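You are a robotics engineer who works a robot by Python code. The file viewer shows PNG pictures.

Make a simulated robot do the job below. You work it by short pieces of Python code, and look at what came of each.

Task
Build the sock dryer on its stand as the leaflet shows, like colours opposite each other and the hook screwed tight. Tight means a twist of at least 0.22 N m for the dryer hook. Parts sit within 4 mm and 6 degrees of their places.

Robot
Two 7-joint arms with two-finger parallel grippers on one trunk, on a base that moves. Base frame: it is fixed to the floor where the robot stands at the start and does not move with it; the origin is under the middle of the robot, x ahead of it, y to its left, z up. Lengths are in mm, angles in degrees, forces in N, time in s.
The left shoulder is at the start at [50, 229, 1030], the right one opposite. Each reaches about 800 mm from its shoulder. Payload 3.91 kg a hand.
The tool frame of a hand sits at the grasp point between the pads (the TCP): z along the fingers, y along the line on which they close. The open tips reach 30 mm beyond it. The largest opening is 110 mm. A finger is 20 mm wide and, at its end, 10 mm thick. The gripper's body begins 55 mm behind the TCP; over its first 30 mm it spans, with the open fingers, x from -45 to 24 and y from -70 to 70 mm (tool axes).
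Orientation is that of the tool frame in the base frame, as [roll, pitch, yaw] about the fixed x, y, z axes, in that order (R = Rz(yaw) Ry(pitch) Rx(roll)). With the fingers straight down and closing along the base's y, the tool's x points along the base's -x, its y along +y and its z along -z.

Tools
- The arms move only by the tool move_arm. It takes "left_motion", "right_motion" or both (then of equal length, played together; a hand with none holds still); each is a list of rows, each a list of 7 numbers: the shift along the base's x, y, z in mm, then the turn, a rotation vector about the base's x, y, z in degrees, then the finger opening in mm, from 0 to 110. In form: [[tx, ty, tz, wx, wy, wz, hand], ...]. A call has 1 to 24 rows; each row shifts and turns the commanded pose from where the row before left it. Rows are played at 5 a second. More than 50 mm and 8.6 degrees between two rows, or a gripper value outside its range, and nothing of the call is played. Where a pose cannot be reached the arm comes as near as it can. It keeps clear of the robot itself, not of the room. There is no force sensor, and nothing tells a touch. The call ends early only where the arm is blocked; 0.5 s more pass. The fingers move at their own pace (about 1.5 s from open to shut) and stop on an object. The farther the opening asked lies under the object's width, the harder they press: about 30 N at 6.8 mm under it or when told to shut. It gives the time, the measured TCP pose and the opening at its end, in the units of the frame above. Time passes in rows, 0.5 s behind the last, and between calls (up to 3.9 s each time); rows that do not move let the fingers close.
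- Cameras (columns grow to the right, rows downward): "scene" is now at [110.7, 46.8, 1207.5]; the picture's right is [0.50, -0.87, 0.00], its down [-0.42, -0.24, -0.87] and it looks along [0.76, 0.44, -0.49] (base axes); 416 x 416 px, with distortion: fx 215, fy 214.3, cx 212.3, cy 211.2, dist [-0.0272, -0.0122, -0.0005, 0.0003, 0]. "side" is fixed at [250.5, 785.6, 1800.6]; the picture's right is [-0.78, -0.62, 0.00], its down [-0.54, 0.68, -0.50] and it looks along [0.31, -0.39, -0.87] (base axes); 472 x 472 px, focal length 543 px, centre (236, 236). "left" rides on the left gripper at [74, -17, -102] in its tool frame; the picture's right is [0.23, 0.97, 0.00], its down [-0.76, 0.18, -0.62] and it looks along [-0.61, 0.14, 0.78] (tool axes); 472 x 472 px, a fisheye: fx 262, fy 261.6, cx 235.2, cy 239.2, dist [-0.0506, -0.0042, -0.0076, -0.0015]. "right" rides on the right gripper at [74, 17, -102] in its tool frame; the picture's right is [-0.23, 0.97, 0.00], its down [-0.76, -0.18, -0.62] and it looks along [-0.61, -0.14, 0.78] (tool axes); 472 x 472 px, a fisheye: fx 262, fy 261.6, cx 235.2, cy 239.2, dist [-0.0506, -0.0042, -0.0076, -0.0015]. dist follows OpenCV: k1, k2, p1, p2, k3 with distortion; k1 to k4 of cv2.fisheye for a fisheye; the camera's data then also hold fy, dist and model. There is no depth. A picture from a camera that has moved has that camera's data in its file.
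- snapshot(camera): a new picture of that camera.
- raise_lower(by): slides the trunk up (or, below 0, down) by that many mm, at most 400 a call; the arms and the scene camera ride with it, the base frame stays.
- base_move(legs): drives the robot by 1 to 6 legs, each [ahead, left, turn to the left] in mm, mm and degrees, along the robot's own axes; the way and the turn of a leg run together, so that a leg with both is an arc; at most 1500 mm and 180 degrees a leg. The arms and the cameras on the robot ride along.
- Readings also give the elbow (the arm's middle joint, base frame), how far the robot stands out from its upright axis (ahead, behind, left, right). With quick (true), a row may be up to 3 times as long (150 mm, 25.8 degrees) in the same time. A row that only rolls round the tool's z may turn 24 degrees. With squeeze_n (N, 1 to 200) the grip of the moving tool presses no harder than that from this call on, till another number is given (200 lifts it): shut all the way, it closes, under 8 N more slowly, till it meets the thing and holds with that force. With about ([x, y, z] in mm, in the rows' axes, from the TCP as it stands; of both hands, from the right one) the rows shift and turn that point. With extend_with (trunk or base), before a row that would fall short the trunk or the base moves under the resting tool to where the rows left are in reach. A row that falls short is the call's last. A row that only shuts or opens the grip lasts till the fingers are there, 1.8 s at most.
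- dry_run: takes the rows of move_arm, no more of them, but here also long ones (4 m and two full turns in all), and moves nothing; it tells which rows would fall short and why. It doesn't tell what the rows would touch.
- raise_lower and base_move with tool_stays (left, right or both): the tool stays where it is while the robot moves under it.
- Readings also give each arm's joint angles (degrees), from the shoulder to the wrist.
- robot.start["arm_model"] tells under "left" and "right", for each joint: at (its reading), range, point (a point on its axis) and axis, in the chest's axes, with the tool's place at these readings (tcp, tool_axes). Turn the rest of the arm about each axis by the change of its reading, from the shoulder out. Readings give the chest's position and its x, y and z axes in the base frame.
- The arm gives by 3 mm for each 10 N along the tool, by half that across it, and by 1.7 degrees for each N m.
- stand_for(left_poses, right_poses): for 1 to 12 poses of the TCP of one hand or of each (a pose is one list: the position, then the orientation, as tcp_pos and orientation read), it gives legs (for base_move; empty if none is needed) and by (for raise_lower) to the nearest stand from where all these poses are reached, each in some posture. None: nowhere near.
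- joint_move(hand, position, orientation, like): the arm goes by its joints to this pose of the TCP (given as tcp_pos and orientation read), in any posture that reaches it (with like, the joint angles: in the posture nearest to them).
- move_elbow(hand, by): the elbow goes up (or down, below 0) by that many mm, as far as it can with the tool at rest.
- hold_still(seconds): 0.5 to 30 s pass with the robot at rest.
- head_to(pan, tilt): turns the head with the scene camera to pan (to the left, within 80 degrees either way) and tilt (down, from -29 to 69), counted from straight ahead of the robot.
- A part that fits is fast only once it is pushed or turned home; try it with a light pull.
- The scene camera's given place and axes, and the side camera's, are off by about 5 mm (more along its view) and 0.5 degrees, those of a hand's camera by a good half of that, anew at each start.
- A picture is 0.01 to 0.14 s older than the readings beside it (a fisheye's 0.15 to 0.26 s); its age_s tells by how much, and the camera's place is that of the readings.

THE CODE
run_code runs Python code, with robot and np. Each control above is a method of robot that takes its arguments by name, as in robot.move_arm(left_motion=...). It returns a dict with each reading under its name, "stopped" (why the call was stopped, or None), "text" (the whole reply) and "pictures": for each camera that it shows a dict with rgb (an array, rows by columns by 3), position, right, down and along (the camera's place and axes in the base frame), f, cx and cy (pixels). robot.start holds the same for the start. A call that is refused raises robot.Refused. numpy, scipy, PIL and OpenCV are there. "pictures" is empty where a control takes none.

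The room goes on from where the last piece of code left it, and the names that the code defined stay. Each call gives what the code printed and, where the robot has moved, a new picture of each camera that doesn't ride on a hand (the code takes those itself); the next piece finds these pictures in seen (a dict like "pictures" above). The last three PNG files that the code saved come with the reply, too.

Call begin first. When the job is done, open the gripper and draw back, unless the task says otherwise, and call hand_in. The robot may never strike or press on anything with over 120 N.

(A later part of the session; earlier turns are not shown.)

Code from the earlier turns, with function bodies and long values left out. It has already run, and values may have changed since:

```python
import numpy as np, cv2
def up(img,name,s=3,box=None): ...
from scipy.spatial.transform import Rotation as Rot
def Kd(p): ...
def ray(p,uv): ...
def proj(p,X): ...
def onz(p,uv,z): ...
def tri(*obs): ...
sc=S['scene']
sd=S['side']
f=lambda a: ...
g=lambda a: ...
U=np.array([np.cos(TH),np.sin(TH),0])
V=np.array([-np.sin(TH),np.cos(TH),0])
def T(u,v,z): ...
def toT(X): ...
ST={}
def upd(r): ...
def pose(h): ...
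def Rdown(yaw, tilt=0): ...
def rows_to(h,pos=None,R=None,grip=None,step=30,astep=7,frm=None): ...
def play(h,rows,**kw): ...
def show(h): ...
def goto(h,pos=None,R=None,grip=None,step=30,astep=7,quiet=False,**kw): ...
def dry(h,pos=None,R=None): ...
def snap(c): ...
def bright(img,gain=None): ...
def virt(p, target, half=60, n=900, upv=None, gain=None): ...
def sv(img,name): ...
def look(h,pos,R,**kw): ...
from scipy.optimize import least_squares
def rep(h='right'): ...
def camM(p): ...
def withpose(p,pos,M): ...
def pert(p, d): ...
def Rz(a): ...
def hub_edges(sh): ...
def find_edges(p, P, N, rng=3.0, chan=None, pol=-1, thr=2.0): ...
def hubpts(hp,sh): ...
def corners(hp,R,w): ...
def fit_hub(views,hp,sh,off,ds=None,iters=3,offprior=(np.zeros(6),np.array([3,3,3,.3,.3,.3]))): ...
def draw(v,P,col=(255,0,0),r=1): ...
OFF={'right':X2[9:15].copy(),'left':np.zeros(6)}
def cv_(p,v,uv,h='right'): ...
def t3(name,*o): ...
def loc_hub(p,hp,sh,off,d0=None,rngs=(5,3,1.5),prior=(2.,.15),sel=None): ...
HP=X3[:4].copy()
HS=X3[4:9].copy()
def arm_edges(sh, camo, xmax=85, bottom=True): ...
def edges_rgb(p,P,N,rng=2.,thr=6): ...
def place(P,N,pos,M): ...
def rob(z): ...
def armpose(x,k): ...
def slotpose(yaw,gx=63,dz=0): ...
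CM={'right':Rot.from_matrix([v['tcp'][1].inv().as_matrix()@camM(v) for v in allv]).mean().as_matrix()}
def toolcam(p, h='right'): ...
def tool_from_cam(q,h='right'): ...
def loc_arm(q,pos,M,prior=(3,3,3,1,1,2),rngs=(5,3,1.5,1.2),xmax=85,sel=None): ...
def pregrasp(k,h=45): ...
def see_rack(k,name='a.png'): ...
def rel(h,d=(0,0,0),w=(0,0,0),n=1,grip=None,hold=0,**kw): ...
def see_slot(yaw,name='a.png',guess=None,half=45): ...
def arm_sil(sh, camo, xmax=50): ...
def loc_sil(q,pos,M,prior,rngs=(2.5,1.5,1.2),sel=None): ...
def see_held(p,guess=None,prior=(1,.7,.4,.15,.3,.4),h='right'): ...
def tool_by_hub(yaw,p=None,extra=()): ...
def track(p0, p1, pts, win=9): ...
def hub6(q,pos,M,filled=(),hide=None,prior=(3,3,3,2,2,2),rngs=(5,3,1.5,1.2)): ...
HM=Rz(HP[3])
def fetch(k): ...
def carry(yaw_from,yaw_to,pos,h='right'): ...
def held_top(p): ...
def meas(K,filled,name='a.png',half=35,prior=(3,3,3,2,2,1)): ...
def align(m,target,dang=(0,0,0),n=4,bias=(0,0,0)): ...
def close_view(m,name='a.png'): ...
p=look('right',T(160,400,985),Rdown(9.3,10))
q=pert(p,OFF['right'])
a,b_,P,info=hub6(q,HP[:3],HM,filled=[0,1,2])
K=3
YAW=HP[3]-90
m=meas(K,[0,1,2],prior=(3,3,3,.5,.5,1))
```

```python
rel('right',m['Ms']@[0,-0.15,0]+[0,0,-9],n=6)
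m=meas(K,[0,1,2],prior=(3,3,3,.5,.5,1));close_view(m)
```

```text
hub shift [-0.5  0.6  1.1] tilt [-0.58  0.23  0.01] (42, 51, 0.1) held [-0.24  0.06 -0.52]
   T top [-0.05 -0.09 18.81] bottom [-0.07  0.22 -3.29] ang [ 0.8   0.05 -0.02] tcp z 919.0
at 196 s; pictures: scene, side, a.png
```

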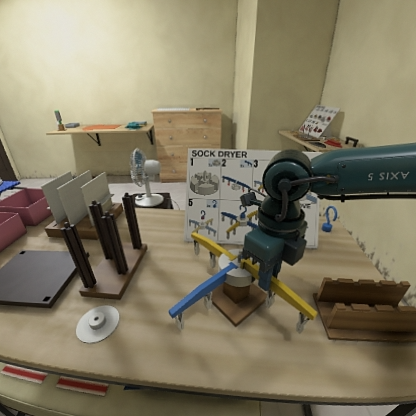

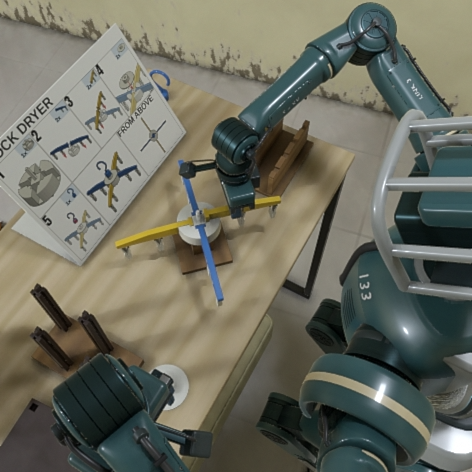

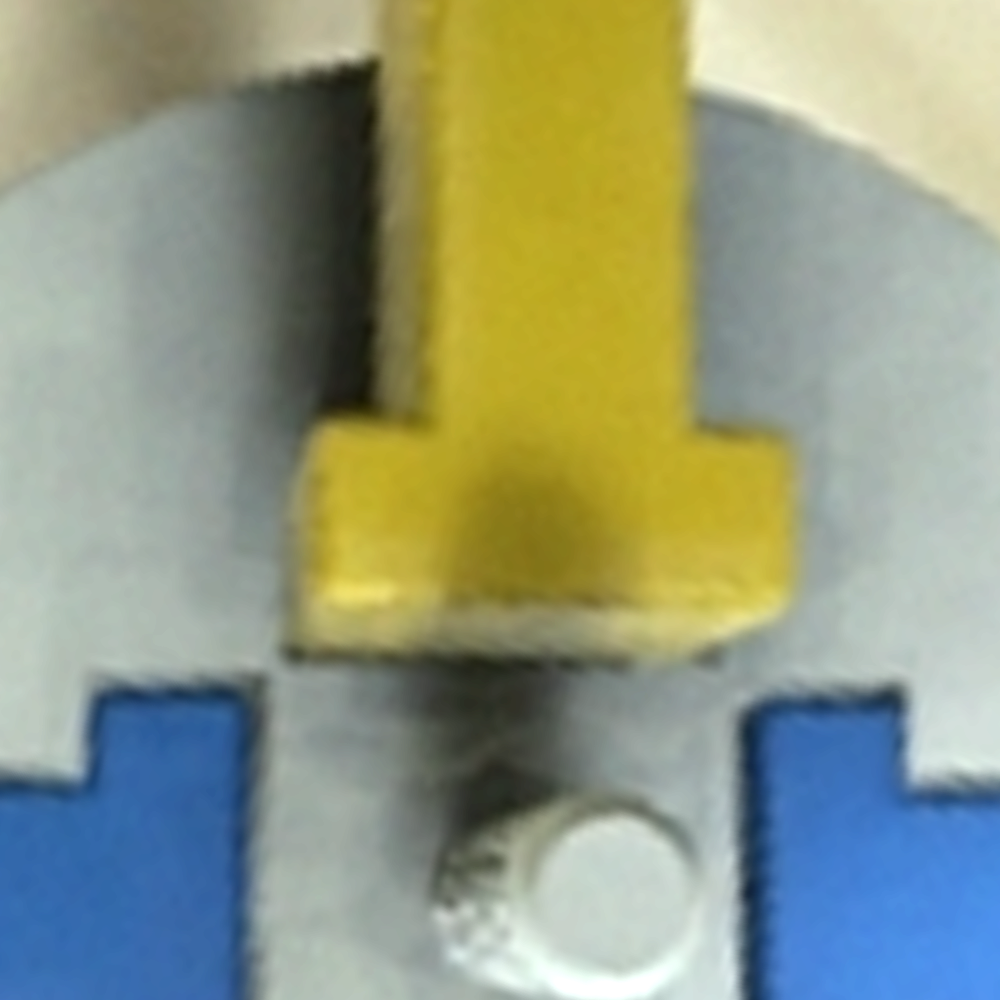

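```python
pr=(3,3,3,.5,.5,1)
rel('right',m['Ms']@[0,-0.2,0]+[0,0,-6],n=3);m=meas(K,[0,1,2],prior=pr)
if m['top'][2]<14:
    rel('right',[0,0,-9],n=5);m=meas(K,[0,1,2],prior=pr)
    rel('right',[0,0,-(m['top'][2]+0.8)-0.3],n=3);m=meas(K,[0,1,2],prior=pr)
    rel('right',[0,0,-1.3],n=2);m=meas(K,[0,1,2],prior=pr)
```

```text
hub shift [-0.2  0.1 -0.8] tilt [-0.72  0.4   0.01] (43, 51, 0.11) held [-0.17  0.04 -0.48]
   T top [-0.15 -1.02 12.99] bottom [-0.12 -0.65 -9.11] ang [ 0.96 -0.09  0.01] tcp z 912.3
hub shift [-0.8  1.7  1. ] tilt [-0.92  0.36  0.01] (38, 51, 0.11) held [ 0.11 -0.01 -0.44]
   T top [ 0.34 -0.71  4.07] bottom [  0.35  -0.21 -18.03] ang [ 1.3  -0.02  0.02] tcp z 903.5
hub shift [-0.7  1.3 -0.2] tilt [-1.14  0.54  0.01] (38, 51, 0.19) held [-0.18 -0.52  0.15]
   T top [-0.54 -1.54 -0.44] bottom [ -0.5   -1.02 -22.54] ang [ 1.34 -0.11  0.18] tcp z 898.3
hub shift [-0.9  0.6 -1. ] tilt [-1.33  0.69  0.02] (37, 51, 0.14) held [-0.3  -0.63  0.28]
   T top [-0.4  -1.6  -0.65] bottom [ -0.43  -1.05 -22.74] ang [1.44 0.07 0.48] tcp z 898.0
at 201 s; pictures: scene, side, a.png
```

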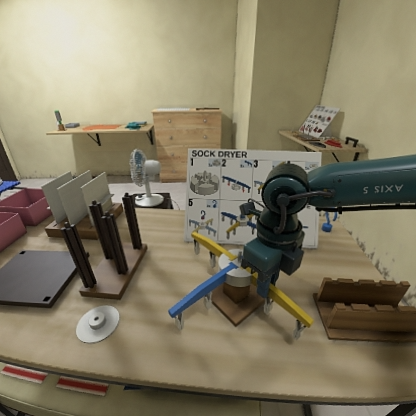

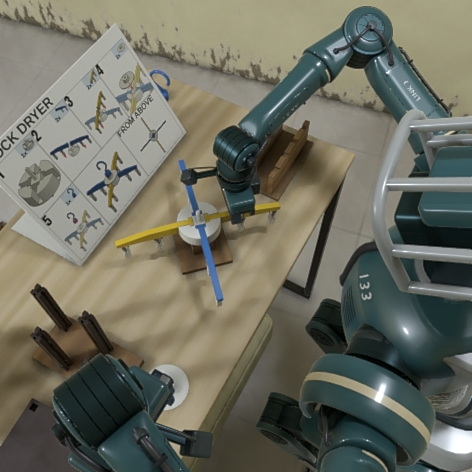

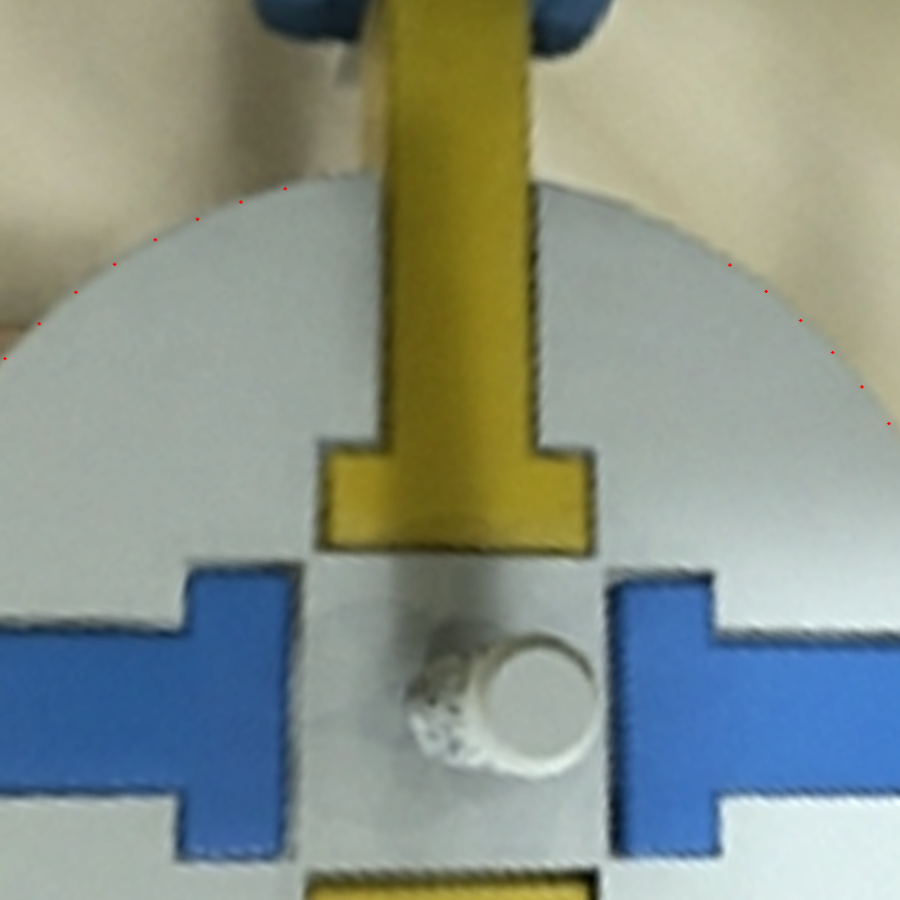

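```python
rel('right',[0,0,1.0],n=1)
rel('right',grip=14,hold=1);rel('right',grip=30,hold=1)
rel('right',[0,0,30],n=4);rel('right',[0,0,70],n=3,grip=80)
carry(YAW,9.3,T(200,390,1000))
p=look('right',T(250,385,975),Rdown(9.3));q=pert(p,OFF['right']);PH4=p
a,b_,P,info=hub6(q,HP[:3],HM,filled=[0,1,2,3],prior=(3,3,3,.5,.5,1));print(info)
sv(draw(virt(q,a,80,n=900,upv=U),P)['rgb'],'a.png')
goto('right',T(130,130,1040),Rdown(9.3))
dry('left',T(150,700,1030),Rdown(9.3));show('left')
```

```text
right tcp [731.1 382.  974.7] T [251.2 382.4 974.7] ori [-179.8, -0.2, -171.1] grip 80.2 q [106.0, 9.8, -91.2, 64.7, -76.2, 98.4, -124.0] elbowT [  68.3  150.6 1117.8] t 210.2
([0.89, -0.84, -0.38, -0.07, 0.17, 0.0], [0.09, 0.09, 0.13, 0.47, 0.47, 1.0], 56, 56, 0.1)
right tcp [ 649.2  114.  1039.2] T [ 127.1  131.2 1039.2] ori [179.9, 0.4, -170.5] grip 80.2 q [121.0, 57.8, -91.9, 103.1, -67.7, 109.3, -131.4] elbowT [ -72.4  -67.8 1122.4] t 213.1
every row is in reach
left tcp [ 415.3  772.3 1144. ] T [   2.6  818.6 1144. ] ori [180.0, 0.0, -170.7] grip 109.9 q [17.0, 124.9, 15.0, 100.5, 132.6, -112.2, 18.6] elbowT [-261.9  892.5 1208.8] t 213.1
at 213 s; pictures: scene, side, a.png
```

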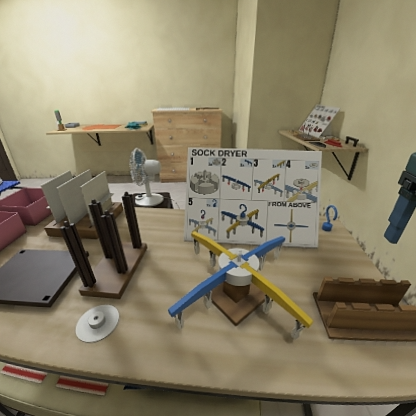

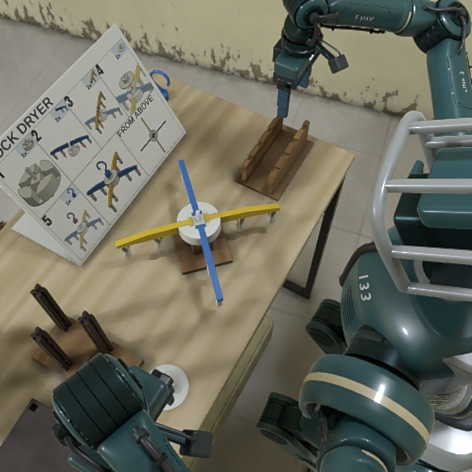

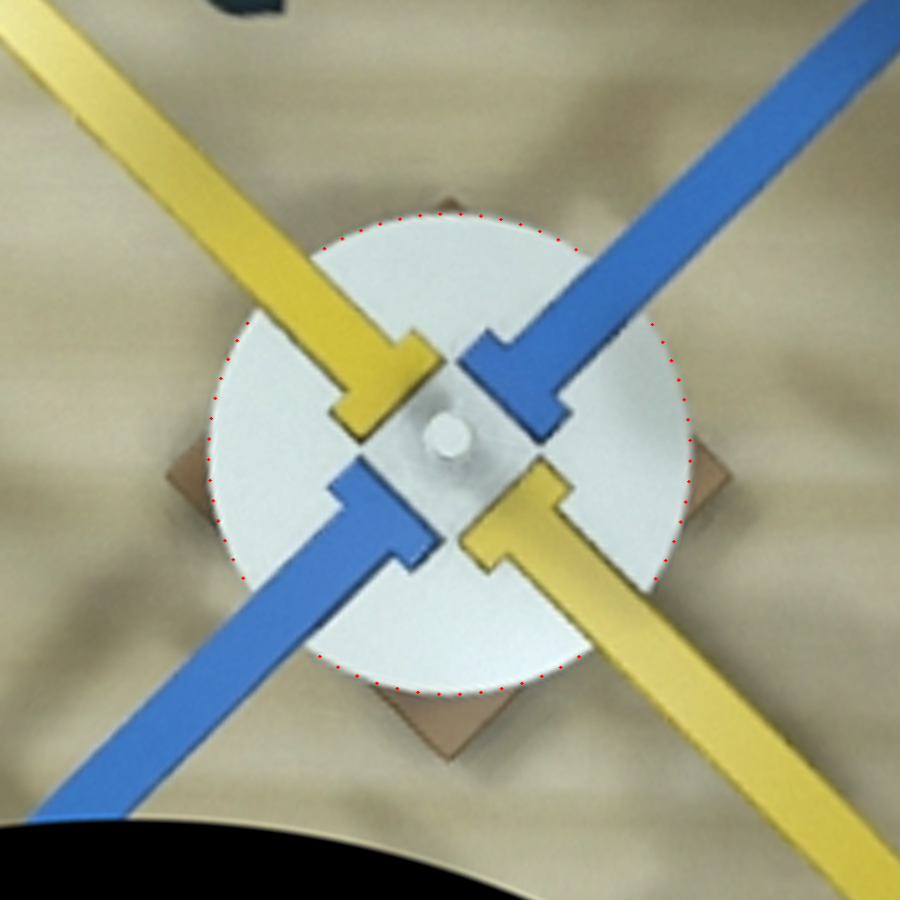

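```python
for a_,b_ in [((466,475),(112,858)),((421,497),(252,938)),((408,482),(112,988)),((354,500),(262,1075))]:
    X,e=tri((sc,f(a_)),(sd,f(b_)));print(toT(X),e)
goto('left',T(100,560,1080),Rdown(9.3))
LV=[]
LV.append(look('left',T(250,420,975),Rdown(9.3)))
LV.append(look('left',T(160,420,975),Rdown(9.3,25)))
LV.append(look('left',T(190,420,975),Rdown(9.3-80,-15)))
LV.append(look('left',T(200,440,975),Rdown(9.3+80,0)))
ims=[virt(p,HP[:3],60,n=500,upv=U)['rgb'] for p in LV]
sv(np.vstack([np.hstack(ims[:2]),np.hstack(ims[2:])]),'a.png')
```

```text
[324.9 685.4 966.9] [array([-0.3,  0.2]), array([-0.2, -0.9])]
[227.  685.7 964.7] [array([-0.1,  0.1]), array([-0.1, -0.3])]
[276.2 745.3 964.5] [array([-0.3,  0.2]), array([-0.3, -0.9])]
[174.3 744.9 969.6] [array([-0.3,  0.2]), array([-0.3, -0.9])]
left tcp [ 551.1  531.7 1079.5] T [  97.8  559.3 1079.5] ori [179.9, 0.0, -170.7] grip 109.9 q [-33.8, 144.9, 64.3, 102.7, 134.8, -92.1, 57.8] elbowT [ -74.5  803.9 1244.9] t 215.5
left tcp [ 587.   508.8 1060. ] T [ 129.5  530.9 1060. ] ori [-179.8, 0.5, -170.4] grip 109.9 q [-57.0, 146.7, 88.2, 97.7, 119.7, -101.6, 67.6] elbowT [   1.5  796.3 1179.3] t 216.4
left tcp [ 589.6  508.1 1056.9] T [ 131.9  529.7 1056.9] ori [-179.7, 0.9, -170.3] grip 109.9 q [-57.0, 146.9, 87.9, 97.8, 119.1, -101.1, 67.6] elbowT [1.0000e+00 7.9140e+02 1.1768e+03] t 217.3
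left tcp [ 589.5  508.1 1057. ] T [ 131.8  529.8 1057. ] ori [-179.7, 0.9, -170.3] grip 109.9 q [-57.0, 146.8, 87.8, 97.9, 119.1, -100.9, 67.6] elbowT [6.000e-01 7.947e+02 1.177e+03] t 218.4
left tcp [ 591.8  509.2 1056. ] T [ 134.3  530.5 1056. ] ori [-179.2, 0.8, -168.7] grip 109.9 q [-58.1, 146.6, 88.8, 97.8, 118.5, -101.1, 69.2] elbowT [1.0000e+00 7.9330e+02 1.1751e+03] t 219.5
at 220 s; pictures: scene, side, a.png
```

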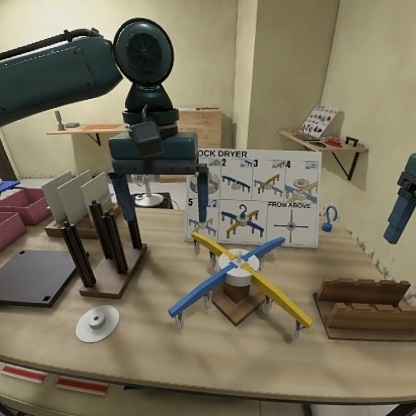

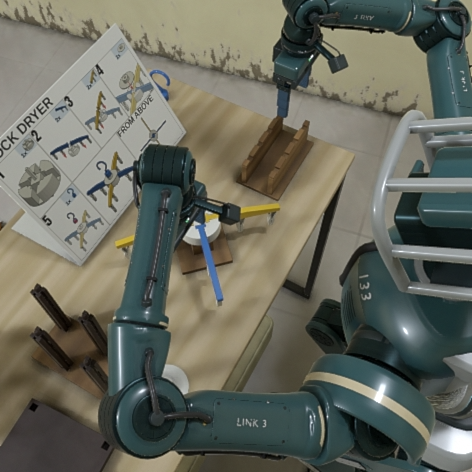

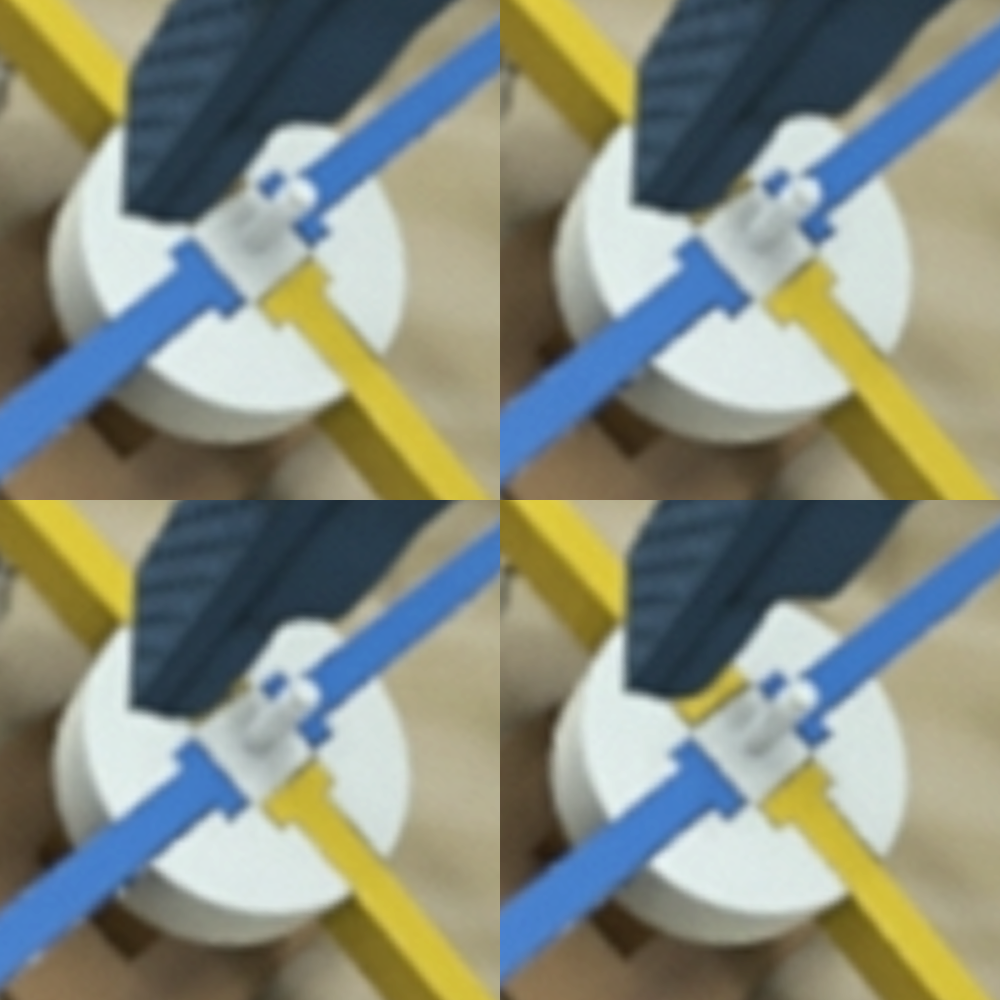

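```python
def goto(h,pos=None,R=None,grip=None,step=30,astep=7,quiet=False,**kw):
    r=play(h,rows_to(h,pos,R,grip,step,astep),**kw)
    p1,R1=pose(h)
    e=0 if pos is None else np.linalg.norm(p1-pos);ea=0 if R is None else np.degrees((R*R1.inv()).magnitude())
    if not quiet: show(h)
    if e>8 or ea>3: print(r['text']);raise RuntimeError('fell short %.1f mm %.1f deg'%(e,ea))
    return r
goto('left',T(60,680,1130),Rdown(9.3))
r=upd(robot.raise_lower(by=170));print(r['stopped'],r['chest position']);show('left');show('right')
try:
    r=upd(robot.joint_move(hand='left',position=[float(a) for a in T(80,680,1290)],orientation=[180,0,-170.7],like=[120,45,-92,100,-65,105,-120]));print(r['text'])
except robot.Refused as e: print('refused',e)
```

```text
left tcp [ 493.5  643.8 1129. ] T [  59.   679.2 1129. ] ori [-180.0, 0.1, -171.0] grip 109.9 q [-24.9, 126.5, 64.2, 103.8, 132.4, -109.3, 48.7] elbowT [-137.2  879.9 1206.8] t 221.8
None [203.9, 326.1, 1199.7]
left tcp [ 494.2  642.8 1299.1] T [  59.6  678.1 1299.1] ori [179.9, 0.0, -171.0] grip 109.9 q [-24.5, 126.8, 63.6, 103.6, 132.5, -109.1, 48.5] elbowT [-133.8  879.9 1379.3] t 224.4
right tcp [ 650.6  113.5 1209.5] T [ 128.4  130.5 1209.5] ori [179.9, 0.2, -170.6] grip 80.2 q [120.8, 57.7, -91.9, 103.1, -67.8, 109.3, -131.3] elbowT [ -72.5  -67.5 1290. ] t 224.4
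refused it found no way there; nothing moved
at 224 s; pictures: scene, side
```

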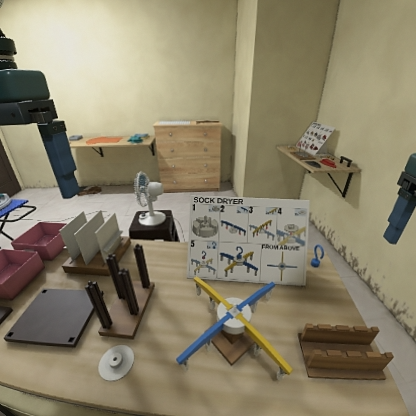

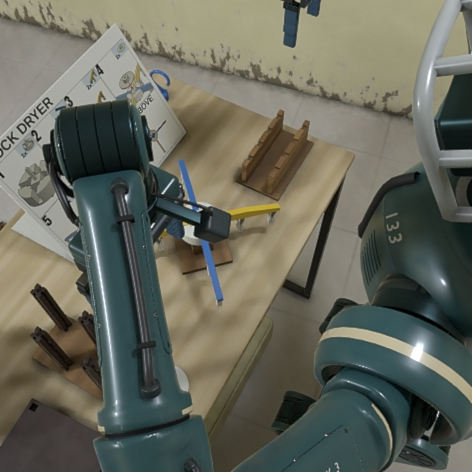

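```python
for pos,like in [(T(60,680,1300),[120,50,-92,103,115,-105,60]),(T(0,800,1250),[100,75,-80,110,105,-105,40]),(T(60,680,1300),[60,70,-30,103,110,-115,40])]:
    try:
        r=upd(robot.joint_move(hand='left',position=[float(a) for a in pos],orientation=[180,0,-170.7],like=like));print(r['stopped']);show('left');break
    except robot.Refused as e: print('refused',e)
```

```text
refused it found no way there; nothing moved
None
left tcp [ 416.   753.  1250.7] T [2.0000e-01 7.9950e+02 1.2507e+03] ori [-179.9, 0.0, -170.9] grip 109.9 q [22.2, 139.8, -6.6, 113.9, 140.6, -89.7, 10.4] elbowT [-298.6  845.  1427.2] t 227.0
at 227 s; pictures: scene, side
```

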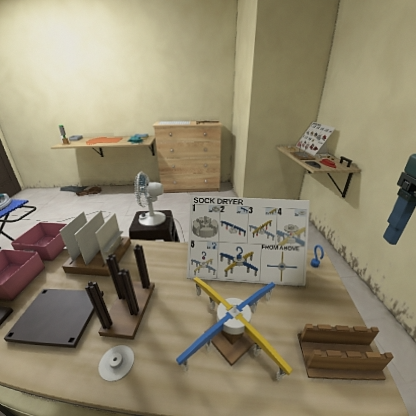

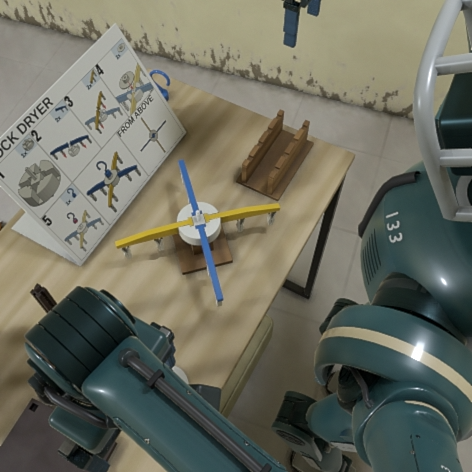

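```python
AM=robot.start['arm_model']
def fk(h,q):
    m_=AM[h];R=np.eye(3);t=np.zeros(3);pts=[]
    for i in range(7):
        ax=np.array(m_['axis'][i]);ax/=np.linalg.norm(ax);pt=np.array(m_['point'][i])
        pts.append(R@pt+t)
        Ri=Rot.from_rotvec(ax*(q[i]-m_['at'][i]),degrees=True).as_matrix()
        t=t+R@(pt-Ri@pt);R=R@Ri
    C=np.array(ST['chest axes']).T;c0=np.array(ST['chest position'])
    return c0+C@(R@np.array(m_['tcp'])+t),Rot.from_matrix(C@R@np.array(m_['tool_axes']).T),[c0+C@p_ for p_ in pts]
q0=np.array(ST['left_joint angles']);P,R,pts=fk('left',q0);print(P,R.as_euler('xyz',degrees=True))
way=[q0,np.array([22,105,-6,100,140,-89,10.]),np.array([22,75,-6,100,140,-89,10.]),np.array([70,70,-50,100,130,-95,30.]),np.array([115,55,-90,103,115,-105,55.])]
for a_,b_ in zip(way[:-1],way[1:]):
    for s_ in(0,.5,1):
        P,R,pts=fk('left',a_+(b_-a_)*s_);print(toT(P),R.apply([0,0,1]).round(2),'elbow',toT(pts[3]),'wrist',toT(pts[5]))
    print()
```

```text
[ 415.99532851  753.3268503  1249.8405205 ] [-1.79842123e+02 -7.79362935e-02 -1.70843959e+02]
[2.0000e-01 7.9980e+02 1.2498e+03] [-0. -0. -1.] elbow [-296.9  842.7 1426.2] wrist [5.0000e-01 8.0040e+02 1.4398e+03]
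[  39.4  806.4 1230.2] [ 0.13 -0.28 -0.95] elbow [-269.6  903.7 1360.5] wrist [  23.9  862.8 1411. ]
[  77.8  808.9 1202.3] [ 0.22 -0.54 -0.81] elbow [-237.1  940.7 1280.9] wrist [  53.   917.1 1356.5]

[  77.8  808.9 1202.3] [ 0.22 -0.54 -0.81] elbow [-237.1  940.7 1280.9] wrist [  53.   917.1 1356.5]
[  92.6  773.9 1165.4] [ 0.19 -0.74 -0.65] elbow [-207.   950.7 1206.4] wrist [  80.3  917.8 1288.8]
[ 103.6  729.9 1138.1] [ 0.13 -0.88 -0.45] elbow [-176.9  939.6 1132.1] wrist [ 106.8  899.7 1223.2]

[ 103.6  729.9 1138.1] [ 0.13 -0.88 -0.45] elbow [-176.9  939.6 1132.1] wrist [ 106.8  899.7 1223.2]
[ 113.1  703.5 1140.1] [ 0.03 -0.83 -0.56] elbow [-140.4  933.4 1142.7] wrist [ 132.   859.9 1246.3]
[ 121.6  685.5 1148.5] [-0.03 -0.71 -0.71] elbow [-108.6  926.6 1171.8] wrist [ 148.7  817.4 1282.6]

[ 121.6  685.5 1148.5] [-0.03 -0.71 -0.71] elbow [-108.6  926.6 1171.8] wrist [ 148.7  817.4 1282.6]
[ 126.9  657.7 1158.9] [-0.09 -0.46 -0.88] elbow [ -66.9  906.7 1214.8] wrist [ 157.9  741.4 1326.6]
[ 132.9  657.6 1185.1] [-0.05 -0.09 -0.99] elbow [ -50.3  882.9 1283. ] wrist [ 144.7  672.9 1374.1]
at 227 s; pictures: none, as the robot has not moved
```

```python
def jm(h,q):
    P,R,_=fk(h,q)
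    r=upd(robot.joint_move(hand=h,position=[float(a) for a in P],orientation=[float(a) for a in R.as_euler('xyz',degrees=True)],like=[float(a) for a in q]))
    print(r['stopped'],end=' ');show(h);return np.abs(np.array(ST[h+'_joint angles'])-q).max()
for q in way[1:]:
    try:
        e=jm('left',q)
        if e>35: print('other posture');break
    except robot.Refused as e: print('refused',e);break
```

```text
None left tcp [ 491.4  775.5 1201.9] T [  78.2  809.5 1201.9] ori [-145.0, 8.7, -170.0] grip 109.9 q [23.2, 102.5, -5.3, 100.1, 138.0, -90.5, 11.8] elbowT [-233.8  944.1 1272.3] t 228.9
None left tcp [ 527.6  701.5 1139.9] T [ 102.   730.6 1139.9] ori [-117.2, 10.2, -176.9] grip 109.9 q [22.8, 77.1, -8.5, 100.1, 141.7, -87.7, 8.3] elbowT [-179.8  945.8 1141.9] t 230.4
None left tcp [ 553.5  660.  1150.7] T [ 120.9  685.5 1150.7] ori [-135.2, -2.8, -179.6] grip 109.9 q [68.3, 69.1, -47.2, 99.9, 129.3, -96.2, 31.1] elbowT [-104.8  924.1 1166.3] t 232.5
None left tcp [ 569.   635.4 1187.8] T [ 132.2  658.7 1187.8] ori [-175.4, -3.7, -168.1] grip 109.9 q [112.3, 55.0, -86.3, 103.1, 114.0, -106.6, 56.0] elbowT [ -47.   882.5 1276.2] t 234.5
at 235 s; pictures: scene, side
```

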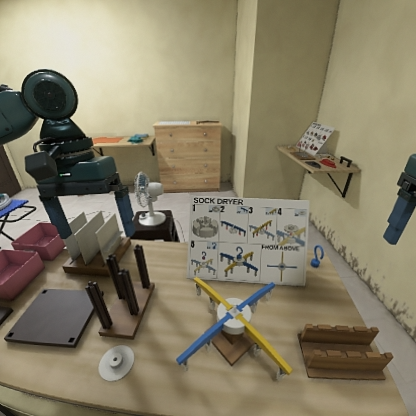

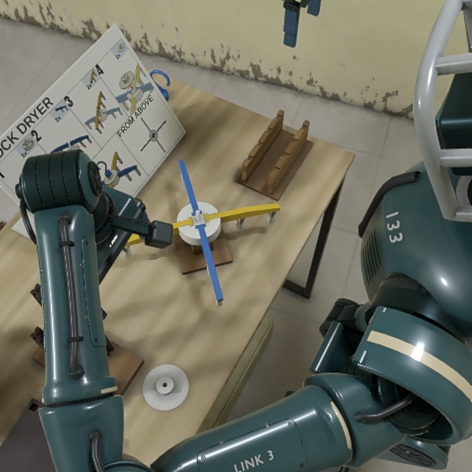

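```python
goto('left',T(100,560,1230),Rdown(9.3),quiet=True)
r=upd(robot.raise_lower(by=-170));print(r['stopped'],r['chest position']);show('left');show('right')
LV=[]
LV.append(look('left',T(250,420,975),Rdown(9.3)))
LV.append(look('left',T(160,420,975),Rdown(9.3,25)))
LV.append(look('left',T(190,420,975),Rdown(9.3-80,-15)))
goto('left',T(200,430,985),Rdown(9.3),quiet=True)
LV.append(look('left',T(200,440,975),Rdown(9.3+80,0)))
LV.append(look('left',T(170,440,975),Rdown(9.3+90,20)))
ims=[virt(p,HP[:3],60,n=450,upv=U)['rgb'] for p in LV]
sv(np.vstack([np.hstack(ims[:3]),np.hstack(ims[2:])]),'a.png')
```

```text
None [203.8, 326.3, 1031.4]
left tcp [ 553.1  534.1 1058.6] T [ 100.1  561.3 1058.6] ori [180.0, 0.3, -171.0] grip 109.9 q [122.0, 40.0, -88.1, 105.6, 120.2, -104.3, 69.7] elbowT [ -16.3  828.2 1164.3] t 238.6
right tcp [ 651.   112.4 1041.5] T [ 128.6  129.3 1041.5] ori [179.9, 0.2, -170.6] grip 80.2 q [120.8, 57.7, -91.8, 103.0, -67.9, 109.3, -131.3] elbowT [ -70.9  -67.3 1123.9] t 238.6
left tcp [723.4 418.9 973.2] T [249.6 420.1 973.2] ori [179.7, -0.5, -170.5] grip 109.9 q [108.2, 6.3, -94.9, 62.1, 107.5, -96.5, 56.4] elbowT [  68.1  653.6 1126.6] t 240.6
left tcp [636.  405.  973.6] T [161.1 420.5 973.6] ori [-179.7, 25.0, -171.3] grip 109.9 q [117.2, 18.1, -97.2, 107.0, 90.0, -82.8, 88.4] elbowT [  41.8  718.5 1167.7] t 242.3
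left tcp [663.5 409.6 975.9] T [189.  420.6 975.9] ori [180.0, -15.0, 109.5] grip 109.9 q [112.7, 3.4, -98.4, 71.4, 110.1, -105.4, -13.7] elbowT [  58.   640.1 1144.8] t 245.7
left tcp [671.8 431.3 974.9] T [200.7 440.7 974.9] ori [180.0, 0.1, -90.5] grip 109.9 q [124.0, 11.8, -114.2, 80.5, 125.7, -81.9, 139.1] elbowT [  32.6  690.1 1197.3] t 251.9
left tcp [642.7 425.9 975.3] T [171.1 440.  975.3] ori [-179.9, 20.2, -80.7] grip 109.9 q [128.5, 0.8, -119.0, 79.6, 125.3, -93.3, 153.3] elbowT [  21.4  628.7 1217.6] t 253.8
at 254 s; pictures: scene, side, a.png
```

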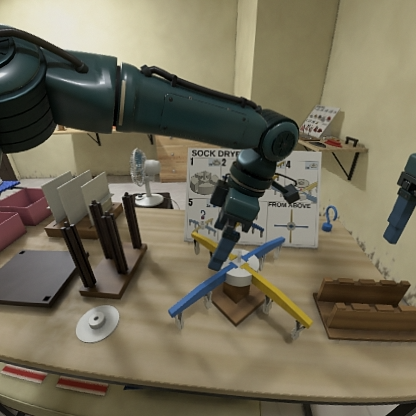

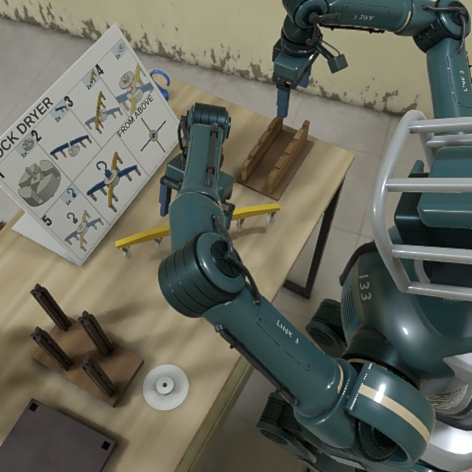

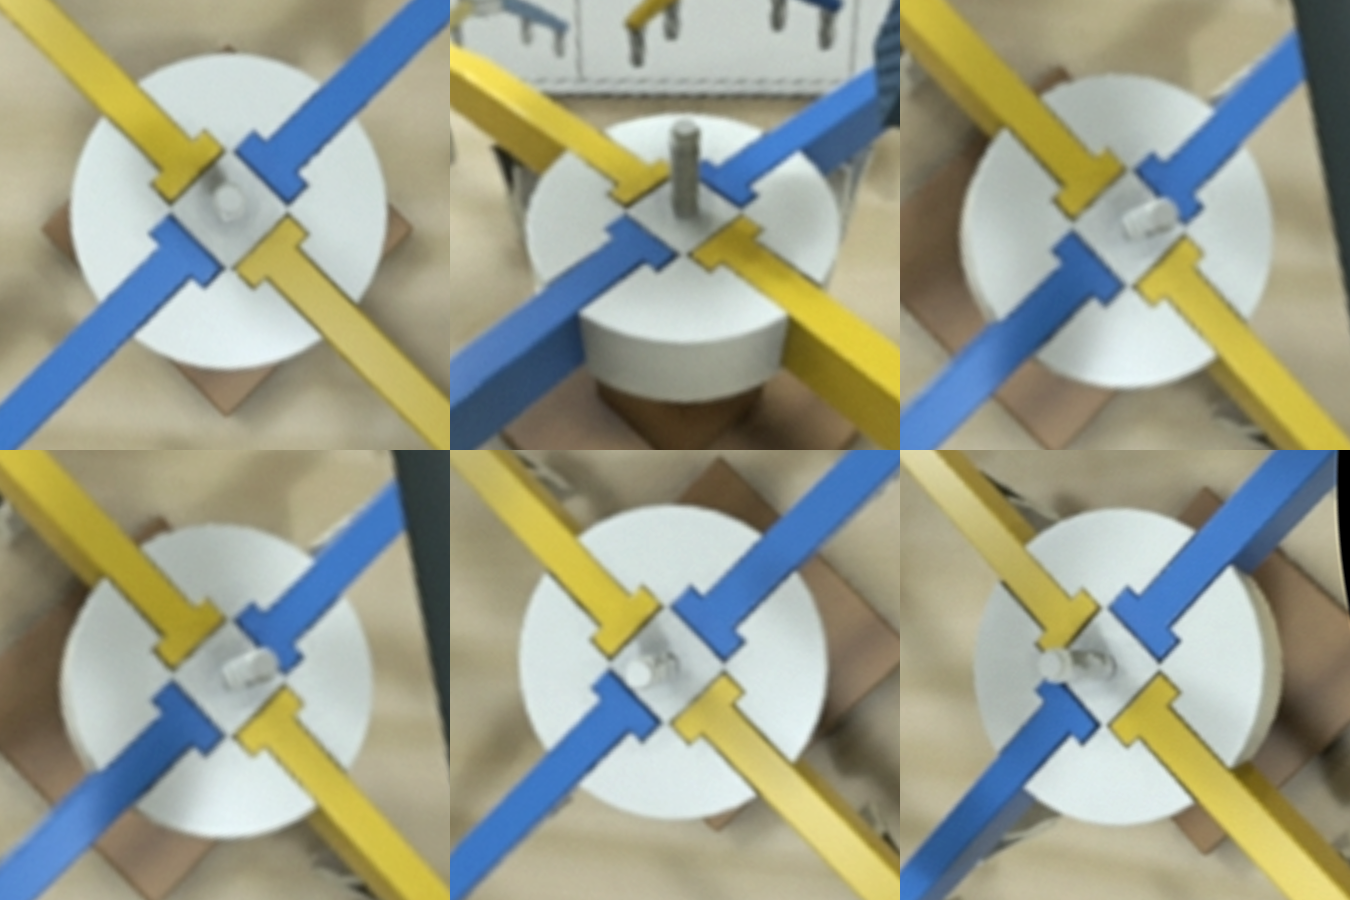

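```python
CM['left']=Rot.from_matrix([v['tcp'][1].inv().as_matrix()@camM(v) for v in LV]).mean().as_matrix()
print(np.mean([v['tcp'][1].inv().apply(v['position']-v['tcp'][0]) for v in LV],0),CM['left'].T)
Pe,Ne=hub_edges(HS);mk=np.ones(len(Pe),bool)
Pw=Pe@HM.T+HP[:3];Nw=Ne@HM.T
n=len(LV);x=np.zeros(6+6*n+3)
for rg in(8,6,4,2.5,1.5):
    obs=[find_edges(pert(pert(p,x[:6]),x[6+6*i:12+6*i]),Pw+x[-3:],Nw,rng=rg,chan=[.45,.1,.45],thr=3) for i,p in enumerate(LV)]
    def res(x):
        r=[x[:3]/3,x[3:6]/.3,x[-3:]/.5]
        for i,p in enumerate(LV):
            d=x[6+6*i:12+6*i];r+=[d[:3]/.7,d[3:]/.08];e,nn,ok,_=obs[i]
            r.append(rob(((proj(pert(pert(p,x[:6]),d),Pw+x[-3:])-e)*nn).sum(1)[ok]/max(.3,rg/5)))
        return np.concatenate(r)
    s=least_squares(res,x);x=s.x
print(x[:6].round(2),x[-3:].round(2),np.sqrt(np.diag(np.linalg.inv(s.jac.T@s.jac)))[:6].round(2));print(x[6:-3].reshape(-1,6).round(2))
OFF['left']=x[:6].copy()
ims=[draw(virt(pert(pert(p,x[:6]),x[6+6*i:12+6*i]),HP[:3],50,n=450,upv=U),Pw+x[-3:])['rgb'] for i,p in enumerate(LV)]
sv(np.vstack([np.hstack(ims[:3]),np.hstack(ims[2:])]),'a.png')
goto('left',T(150,480,1020),Rdown(9.3),quiet=True)
CV=[]
CV.append(look('left',T(90,640,1020),Rdown(9.3)))
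CV.append(look('left',T(90,655,900),Rdown(9.3+20)))
sv(np.hstack([virt(pert(p,OFF['left']),T(93,689,790),60,n=600,upv=U)['rgb'] for p in CV]),'b.png')
```

```text
[  73.76291753  -17.08533576 -102.55905509] [[ 2.26543307e-01  9.74000907e-01 -6.02504247e-04]
 [-7.61562932e-01  1.76746560e-01 -6.23524302e-01]
 [-6.07206745e-01  1.41714102e-01  7.81803736e-01]]
[ 2.24 -0.55 -5.26  0.01  0.12 -0.12] [0.42 0.16 0.32] [0.49 0.53 0.48 0.09 0.09 0.07]
[[-0.17 -0.13  0.45  0.01 -0.02 -0.02]
 [ 0.71  0.22 -0.99 -0.01  0.02  0.04]
 [-0.5   0.35  0.19 -0.02 -0.03 -0.06]
 [-0.48  0.75  0.23 -0.03  0.03 -0.02]
 [ 0.56 -1.22 -0.17  0.05  0.01  0.04]]
left tcp [ 529.9  611.6 1020.1] T [  89.8  641.5 1020.1] ori [-179.7, 0.0, -170.6] grip 109.9 q [128.5, 55.6, -100.8, 114.5, 118.6, -100.1, 59.7] elbowT [ -76.4  885.7 1145.3] t 259.3
left tcp [527.6 625.8 899.3] T [ 89.8 655.9 899.3] ori [179.8, 0.2, -150.9] grip 109.9 q [117.6, 61.6, -110.0, 124.3, 103.0, -86.7, 79.9] elbowT [ -77.2  908.2 1104.6] t 261.2
at 262 s; pictures: scene, side, a.png, b.png
```

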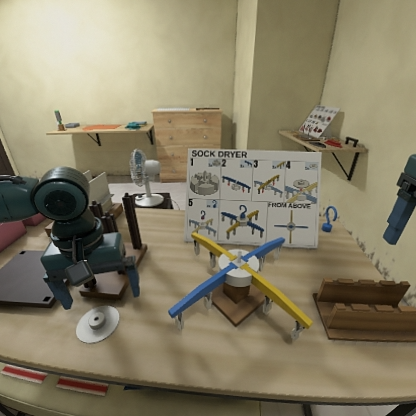

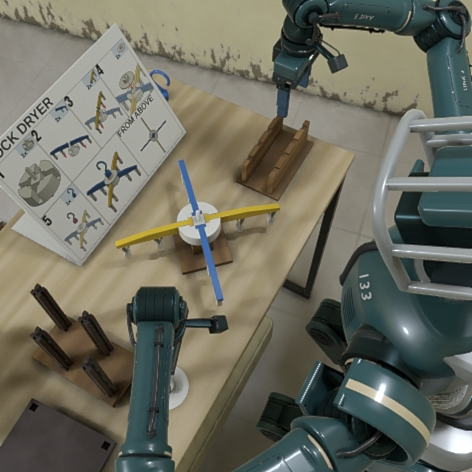

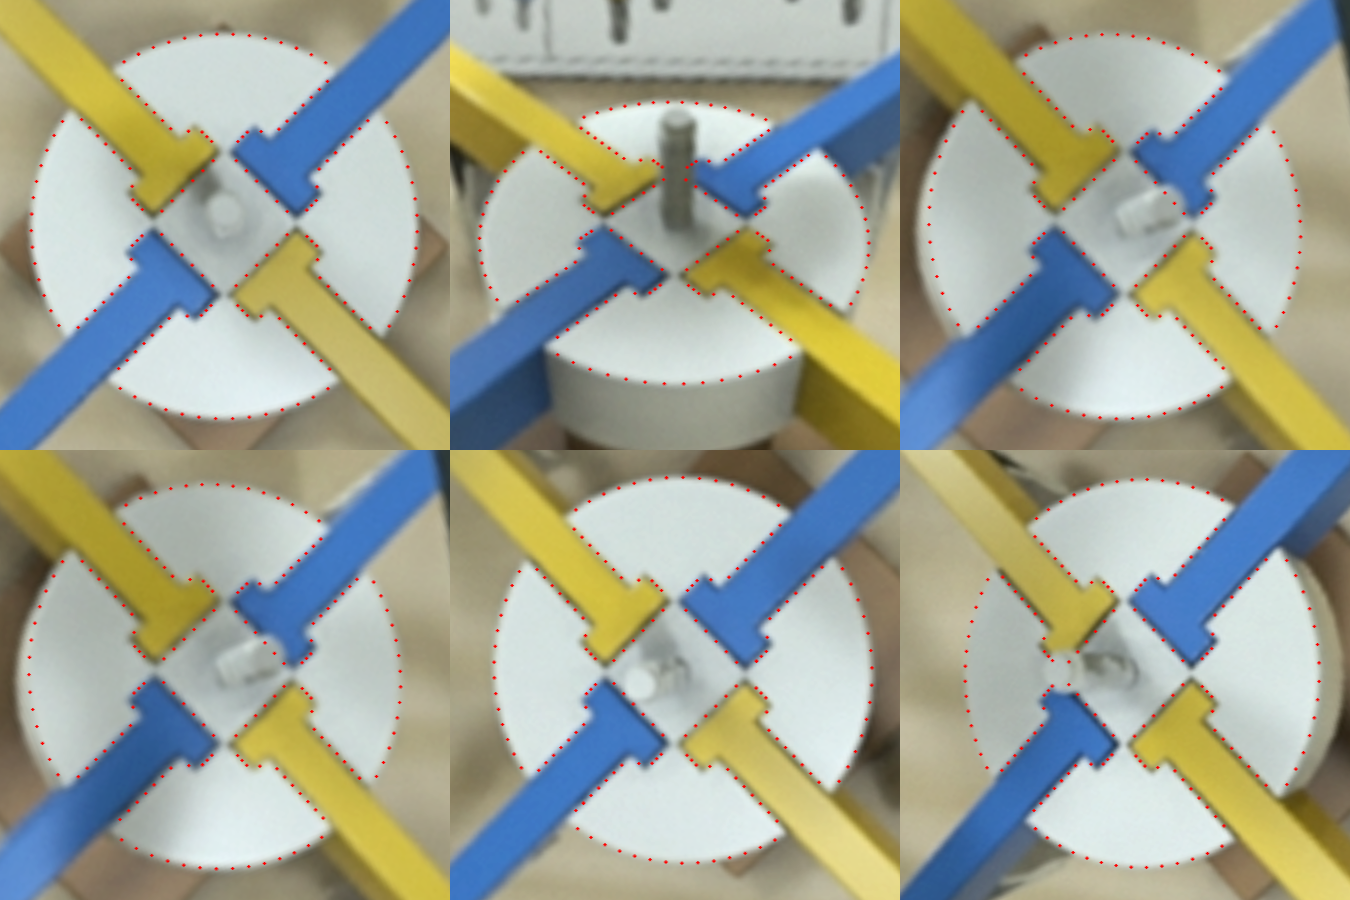

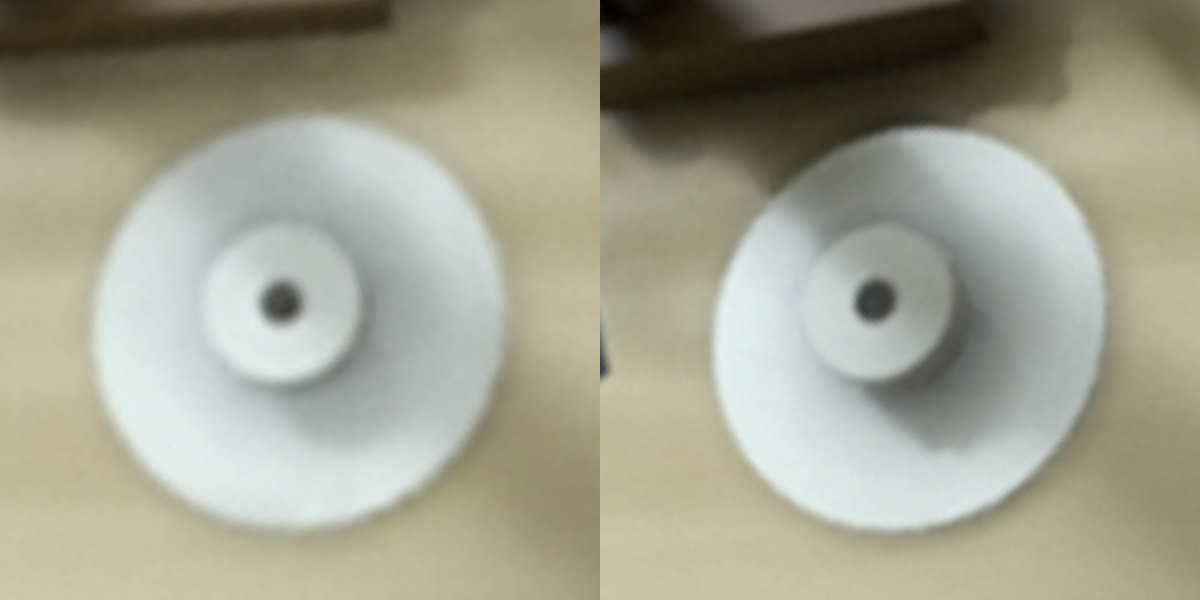

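```python
CV.append(look('left',T(55,680,850),Rdown(9.3,30)))
CV.append(look('left',T(85,690,850),Rdown(9.3+30,0)))
def circ(c,R,n=36,M=np.eye(3),a0=0,a1=360):
    a=np.radians(np.linspace(a0,a1,n,endpoint=False));e=np.stack([np.cos(a),np.sin(a),0*a],1);t=np.stack([-np.sin(a),np.cos(a),0*a],1)
    return c+R*e@M.T,np.hstack([e@M.T,t@M.T])
CC=[pert(p,OFF['left']) for p in CV]
vs=[virt(q,T(93,689,790),60,n=600,upv=U) for q in CC]
sv(np.hstack([v['rgb'] for v in vs[2:]]),'a.png')
X,e=tri((vs[0],(281,302)),(vs[1],(274,300)));print(toT(X),e)
```

```text
left tcp [503.3 636.4 864.6] T [ 67.5 670.3 864.6] ori [-178.9, 20.7, -163.9] grip 109.9 q [116.1, 74.5, -115.2, 143.7, 74.1, -78.4, 77.3] elbowT [-132.   934.5 1071.6] t 263.0
clock: 263.0
left_tcp_pos: [503.3, 636.4, 864.6]
left_orientation: [-178.9, 20.7, -163.9]
left_grip_width: 109.9
left_joint angles: [116.1, 74.5, -115.2, 143.7, 74.1, -78.4, 77.3]
left_elbow: [263.7, 864.9, 1071.6]
left hand out of reach, approached as far as the arm can: row 5 (row 5: joint 4 at its end (1 is at the shoulder); short by 10.0 mm and 5.0 degrees)
right_tcp_pos: [651.1, 112.9, 1040.5]
right_orientation: [179.9, 0.2, -170.6]
right_grip_width: 80.2
right_joint angles: [120.5, 57.9, -92.0, 103.3, -68.1, 109.0, -131.3]
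right_elbow: [488.8, -115.5, 1128.3]
left joints allow a turn about the tool's z of: [250.0, -90.0]
trunk travel left (down, up): [-251.0, 252.0]
robot x, y, heading: [202.4, 327.3, 9.3]
stands out: [454.0, 295.0, 585.0, 544.0]
chest position: [205.1, 325.6, 1033.5]
chest axes: [[0.9871, 0.1598, 0.0], [-0.1598, 0.9871, 0.0], [0.0, 0.0, 1.0]]
head pan, tilt: [5.0, 30.0]
Traceback (most recent call last):
  File "code57", line 2, in <module>
    CV.append(look('left',T(55,680,850),Rdown(9.3,30)))
              ~~~~^^^^^^^^^^^^^^^^^^^^^^^^^^^^^^^^^^^^
  File "code8", line 4, in look
    goto(h,pos,R,**kw);upd(robot.hold_still(seconds=0.5));p=snap(h);p['tcp']=pose(h);return p
    ~~~~^^^^^^^^^^^^^^
  File "code51", line 7, in goto
    if e>8 or ea>3: print(r['text']);raise RuntimeError('fell short %.1f mm %.1f deg'%(e,ea))
                                     ^^^^^^^^^^^^^^^^^^^^^^^^^^^^^^^^^^^^^^^^^^^^^^^^^^^^^^^^
RuntimeError: fell short 21.5 mm 11.3 deg
at 263 s; pictures: scene, side
```

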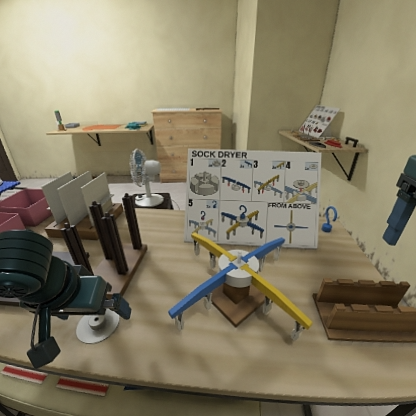

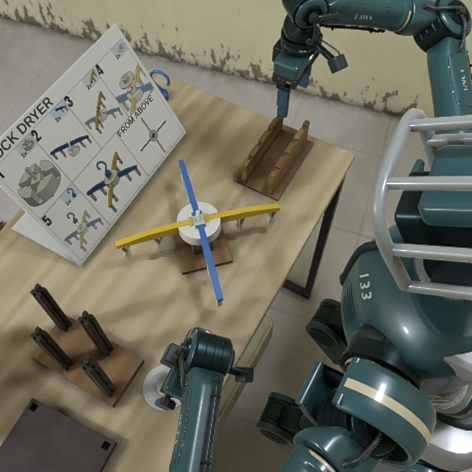

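```python
upd(robot.hold_still(seconds=.5));p=snap('left');p['tcp']=pose('left');CV.append(p)
play('left',rows_to('left',T(80,680,860),Rdown(9.3+30,0)));show('left')
CV.append(look('left',T(85,690,850),Rdown(9.3+30,0)))
def circ(c,R,n=36,M=np.eye(3),a0=0,a1=360):
    a=np.radians(np.linspace(a0,a1,n,endpoint=False));e=np.stack([np.cos(a),np.sin(a),0*a],1);t=np.stack([-np.sin(a),np.cos(a),0*a],1)
    return c+R*e@M.T,np.hstack([e@M.T,t@M.T])
CC=[pert(p,OFF['left']) for p in CV]
vs=[virt(q,T(93,689,790),60,n=600,upv=U) for q in CC]
sv(np.hstack([v['rgb'] for v in vs[2:]]),'a.png')
X,e=tri((vs[0],(281,302)),(vs[1],(274,300)));print(toT(X),e)
```

```text
left tcp [513.  647.7 861.6] T [ 78.9 679.9 861.6] ori [-179.6, 0.0, -140.6] grip 109.9 q [115.6, 67.5, -115.2, 127.1, 96.7, -82.9, 87.3] elbowT [ -99.7  919.7 1084.3] t 264.9
left tcp [516.9 658.6 850.5] T [ 84.5 690.  850.5] ori [179.8, 0.3, -140.6] grip 109.9 q [114.0, 68.0, -116.1, 125.3, 94.8, -82.1, 85.1] elbowT [-100.7  918.9 1081. ] t 265.6
[ 90.3 690.9 799.3] [array([-0.2,  0.3]), array([ 0.2, -0.3])]
at 266 s; pictures: scene, side, a.png
```

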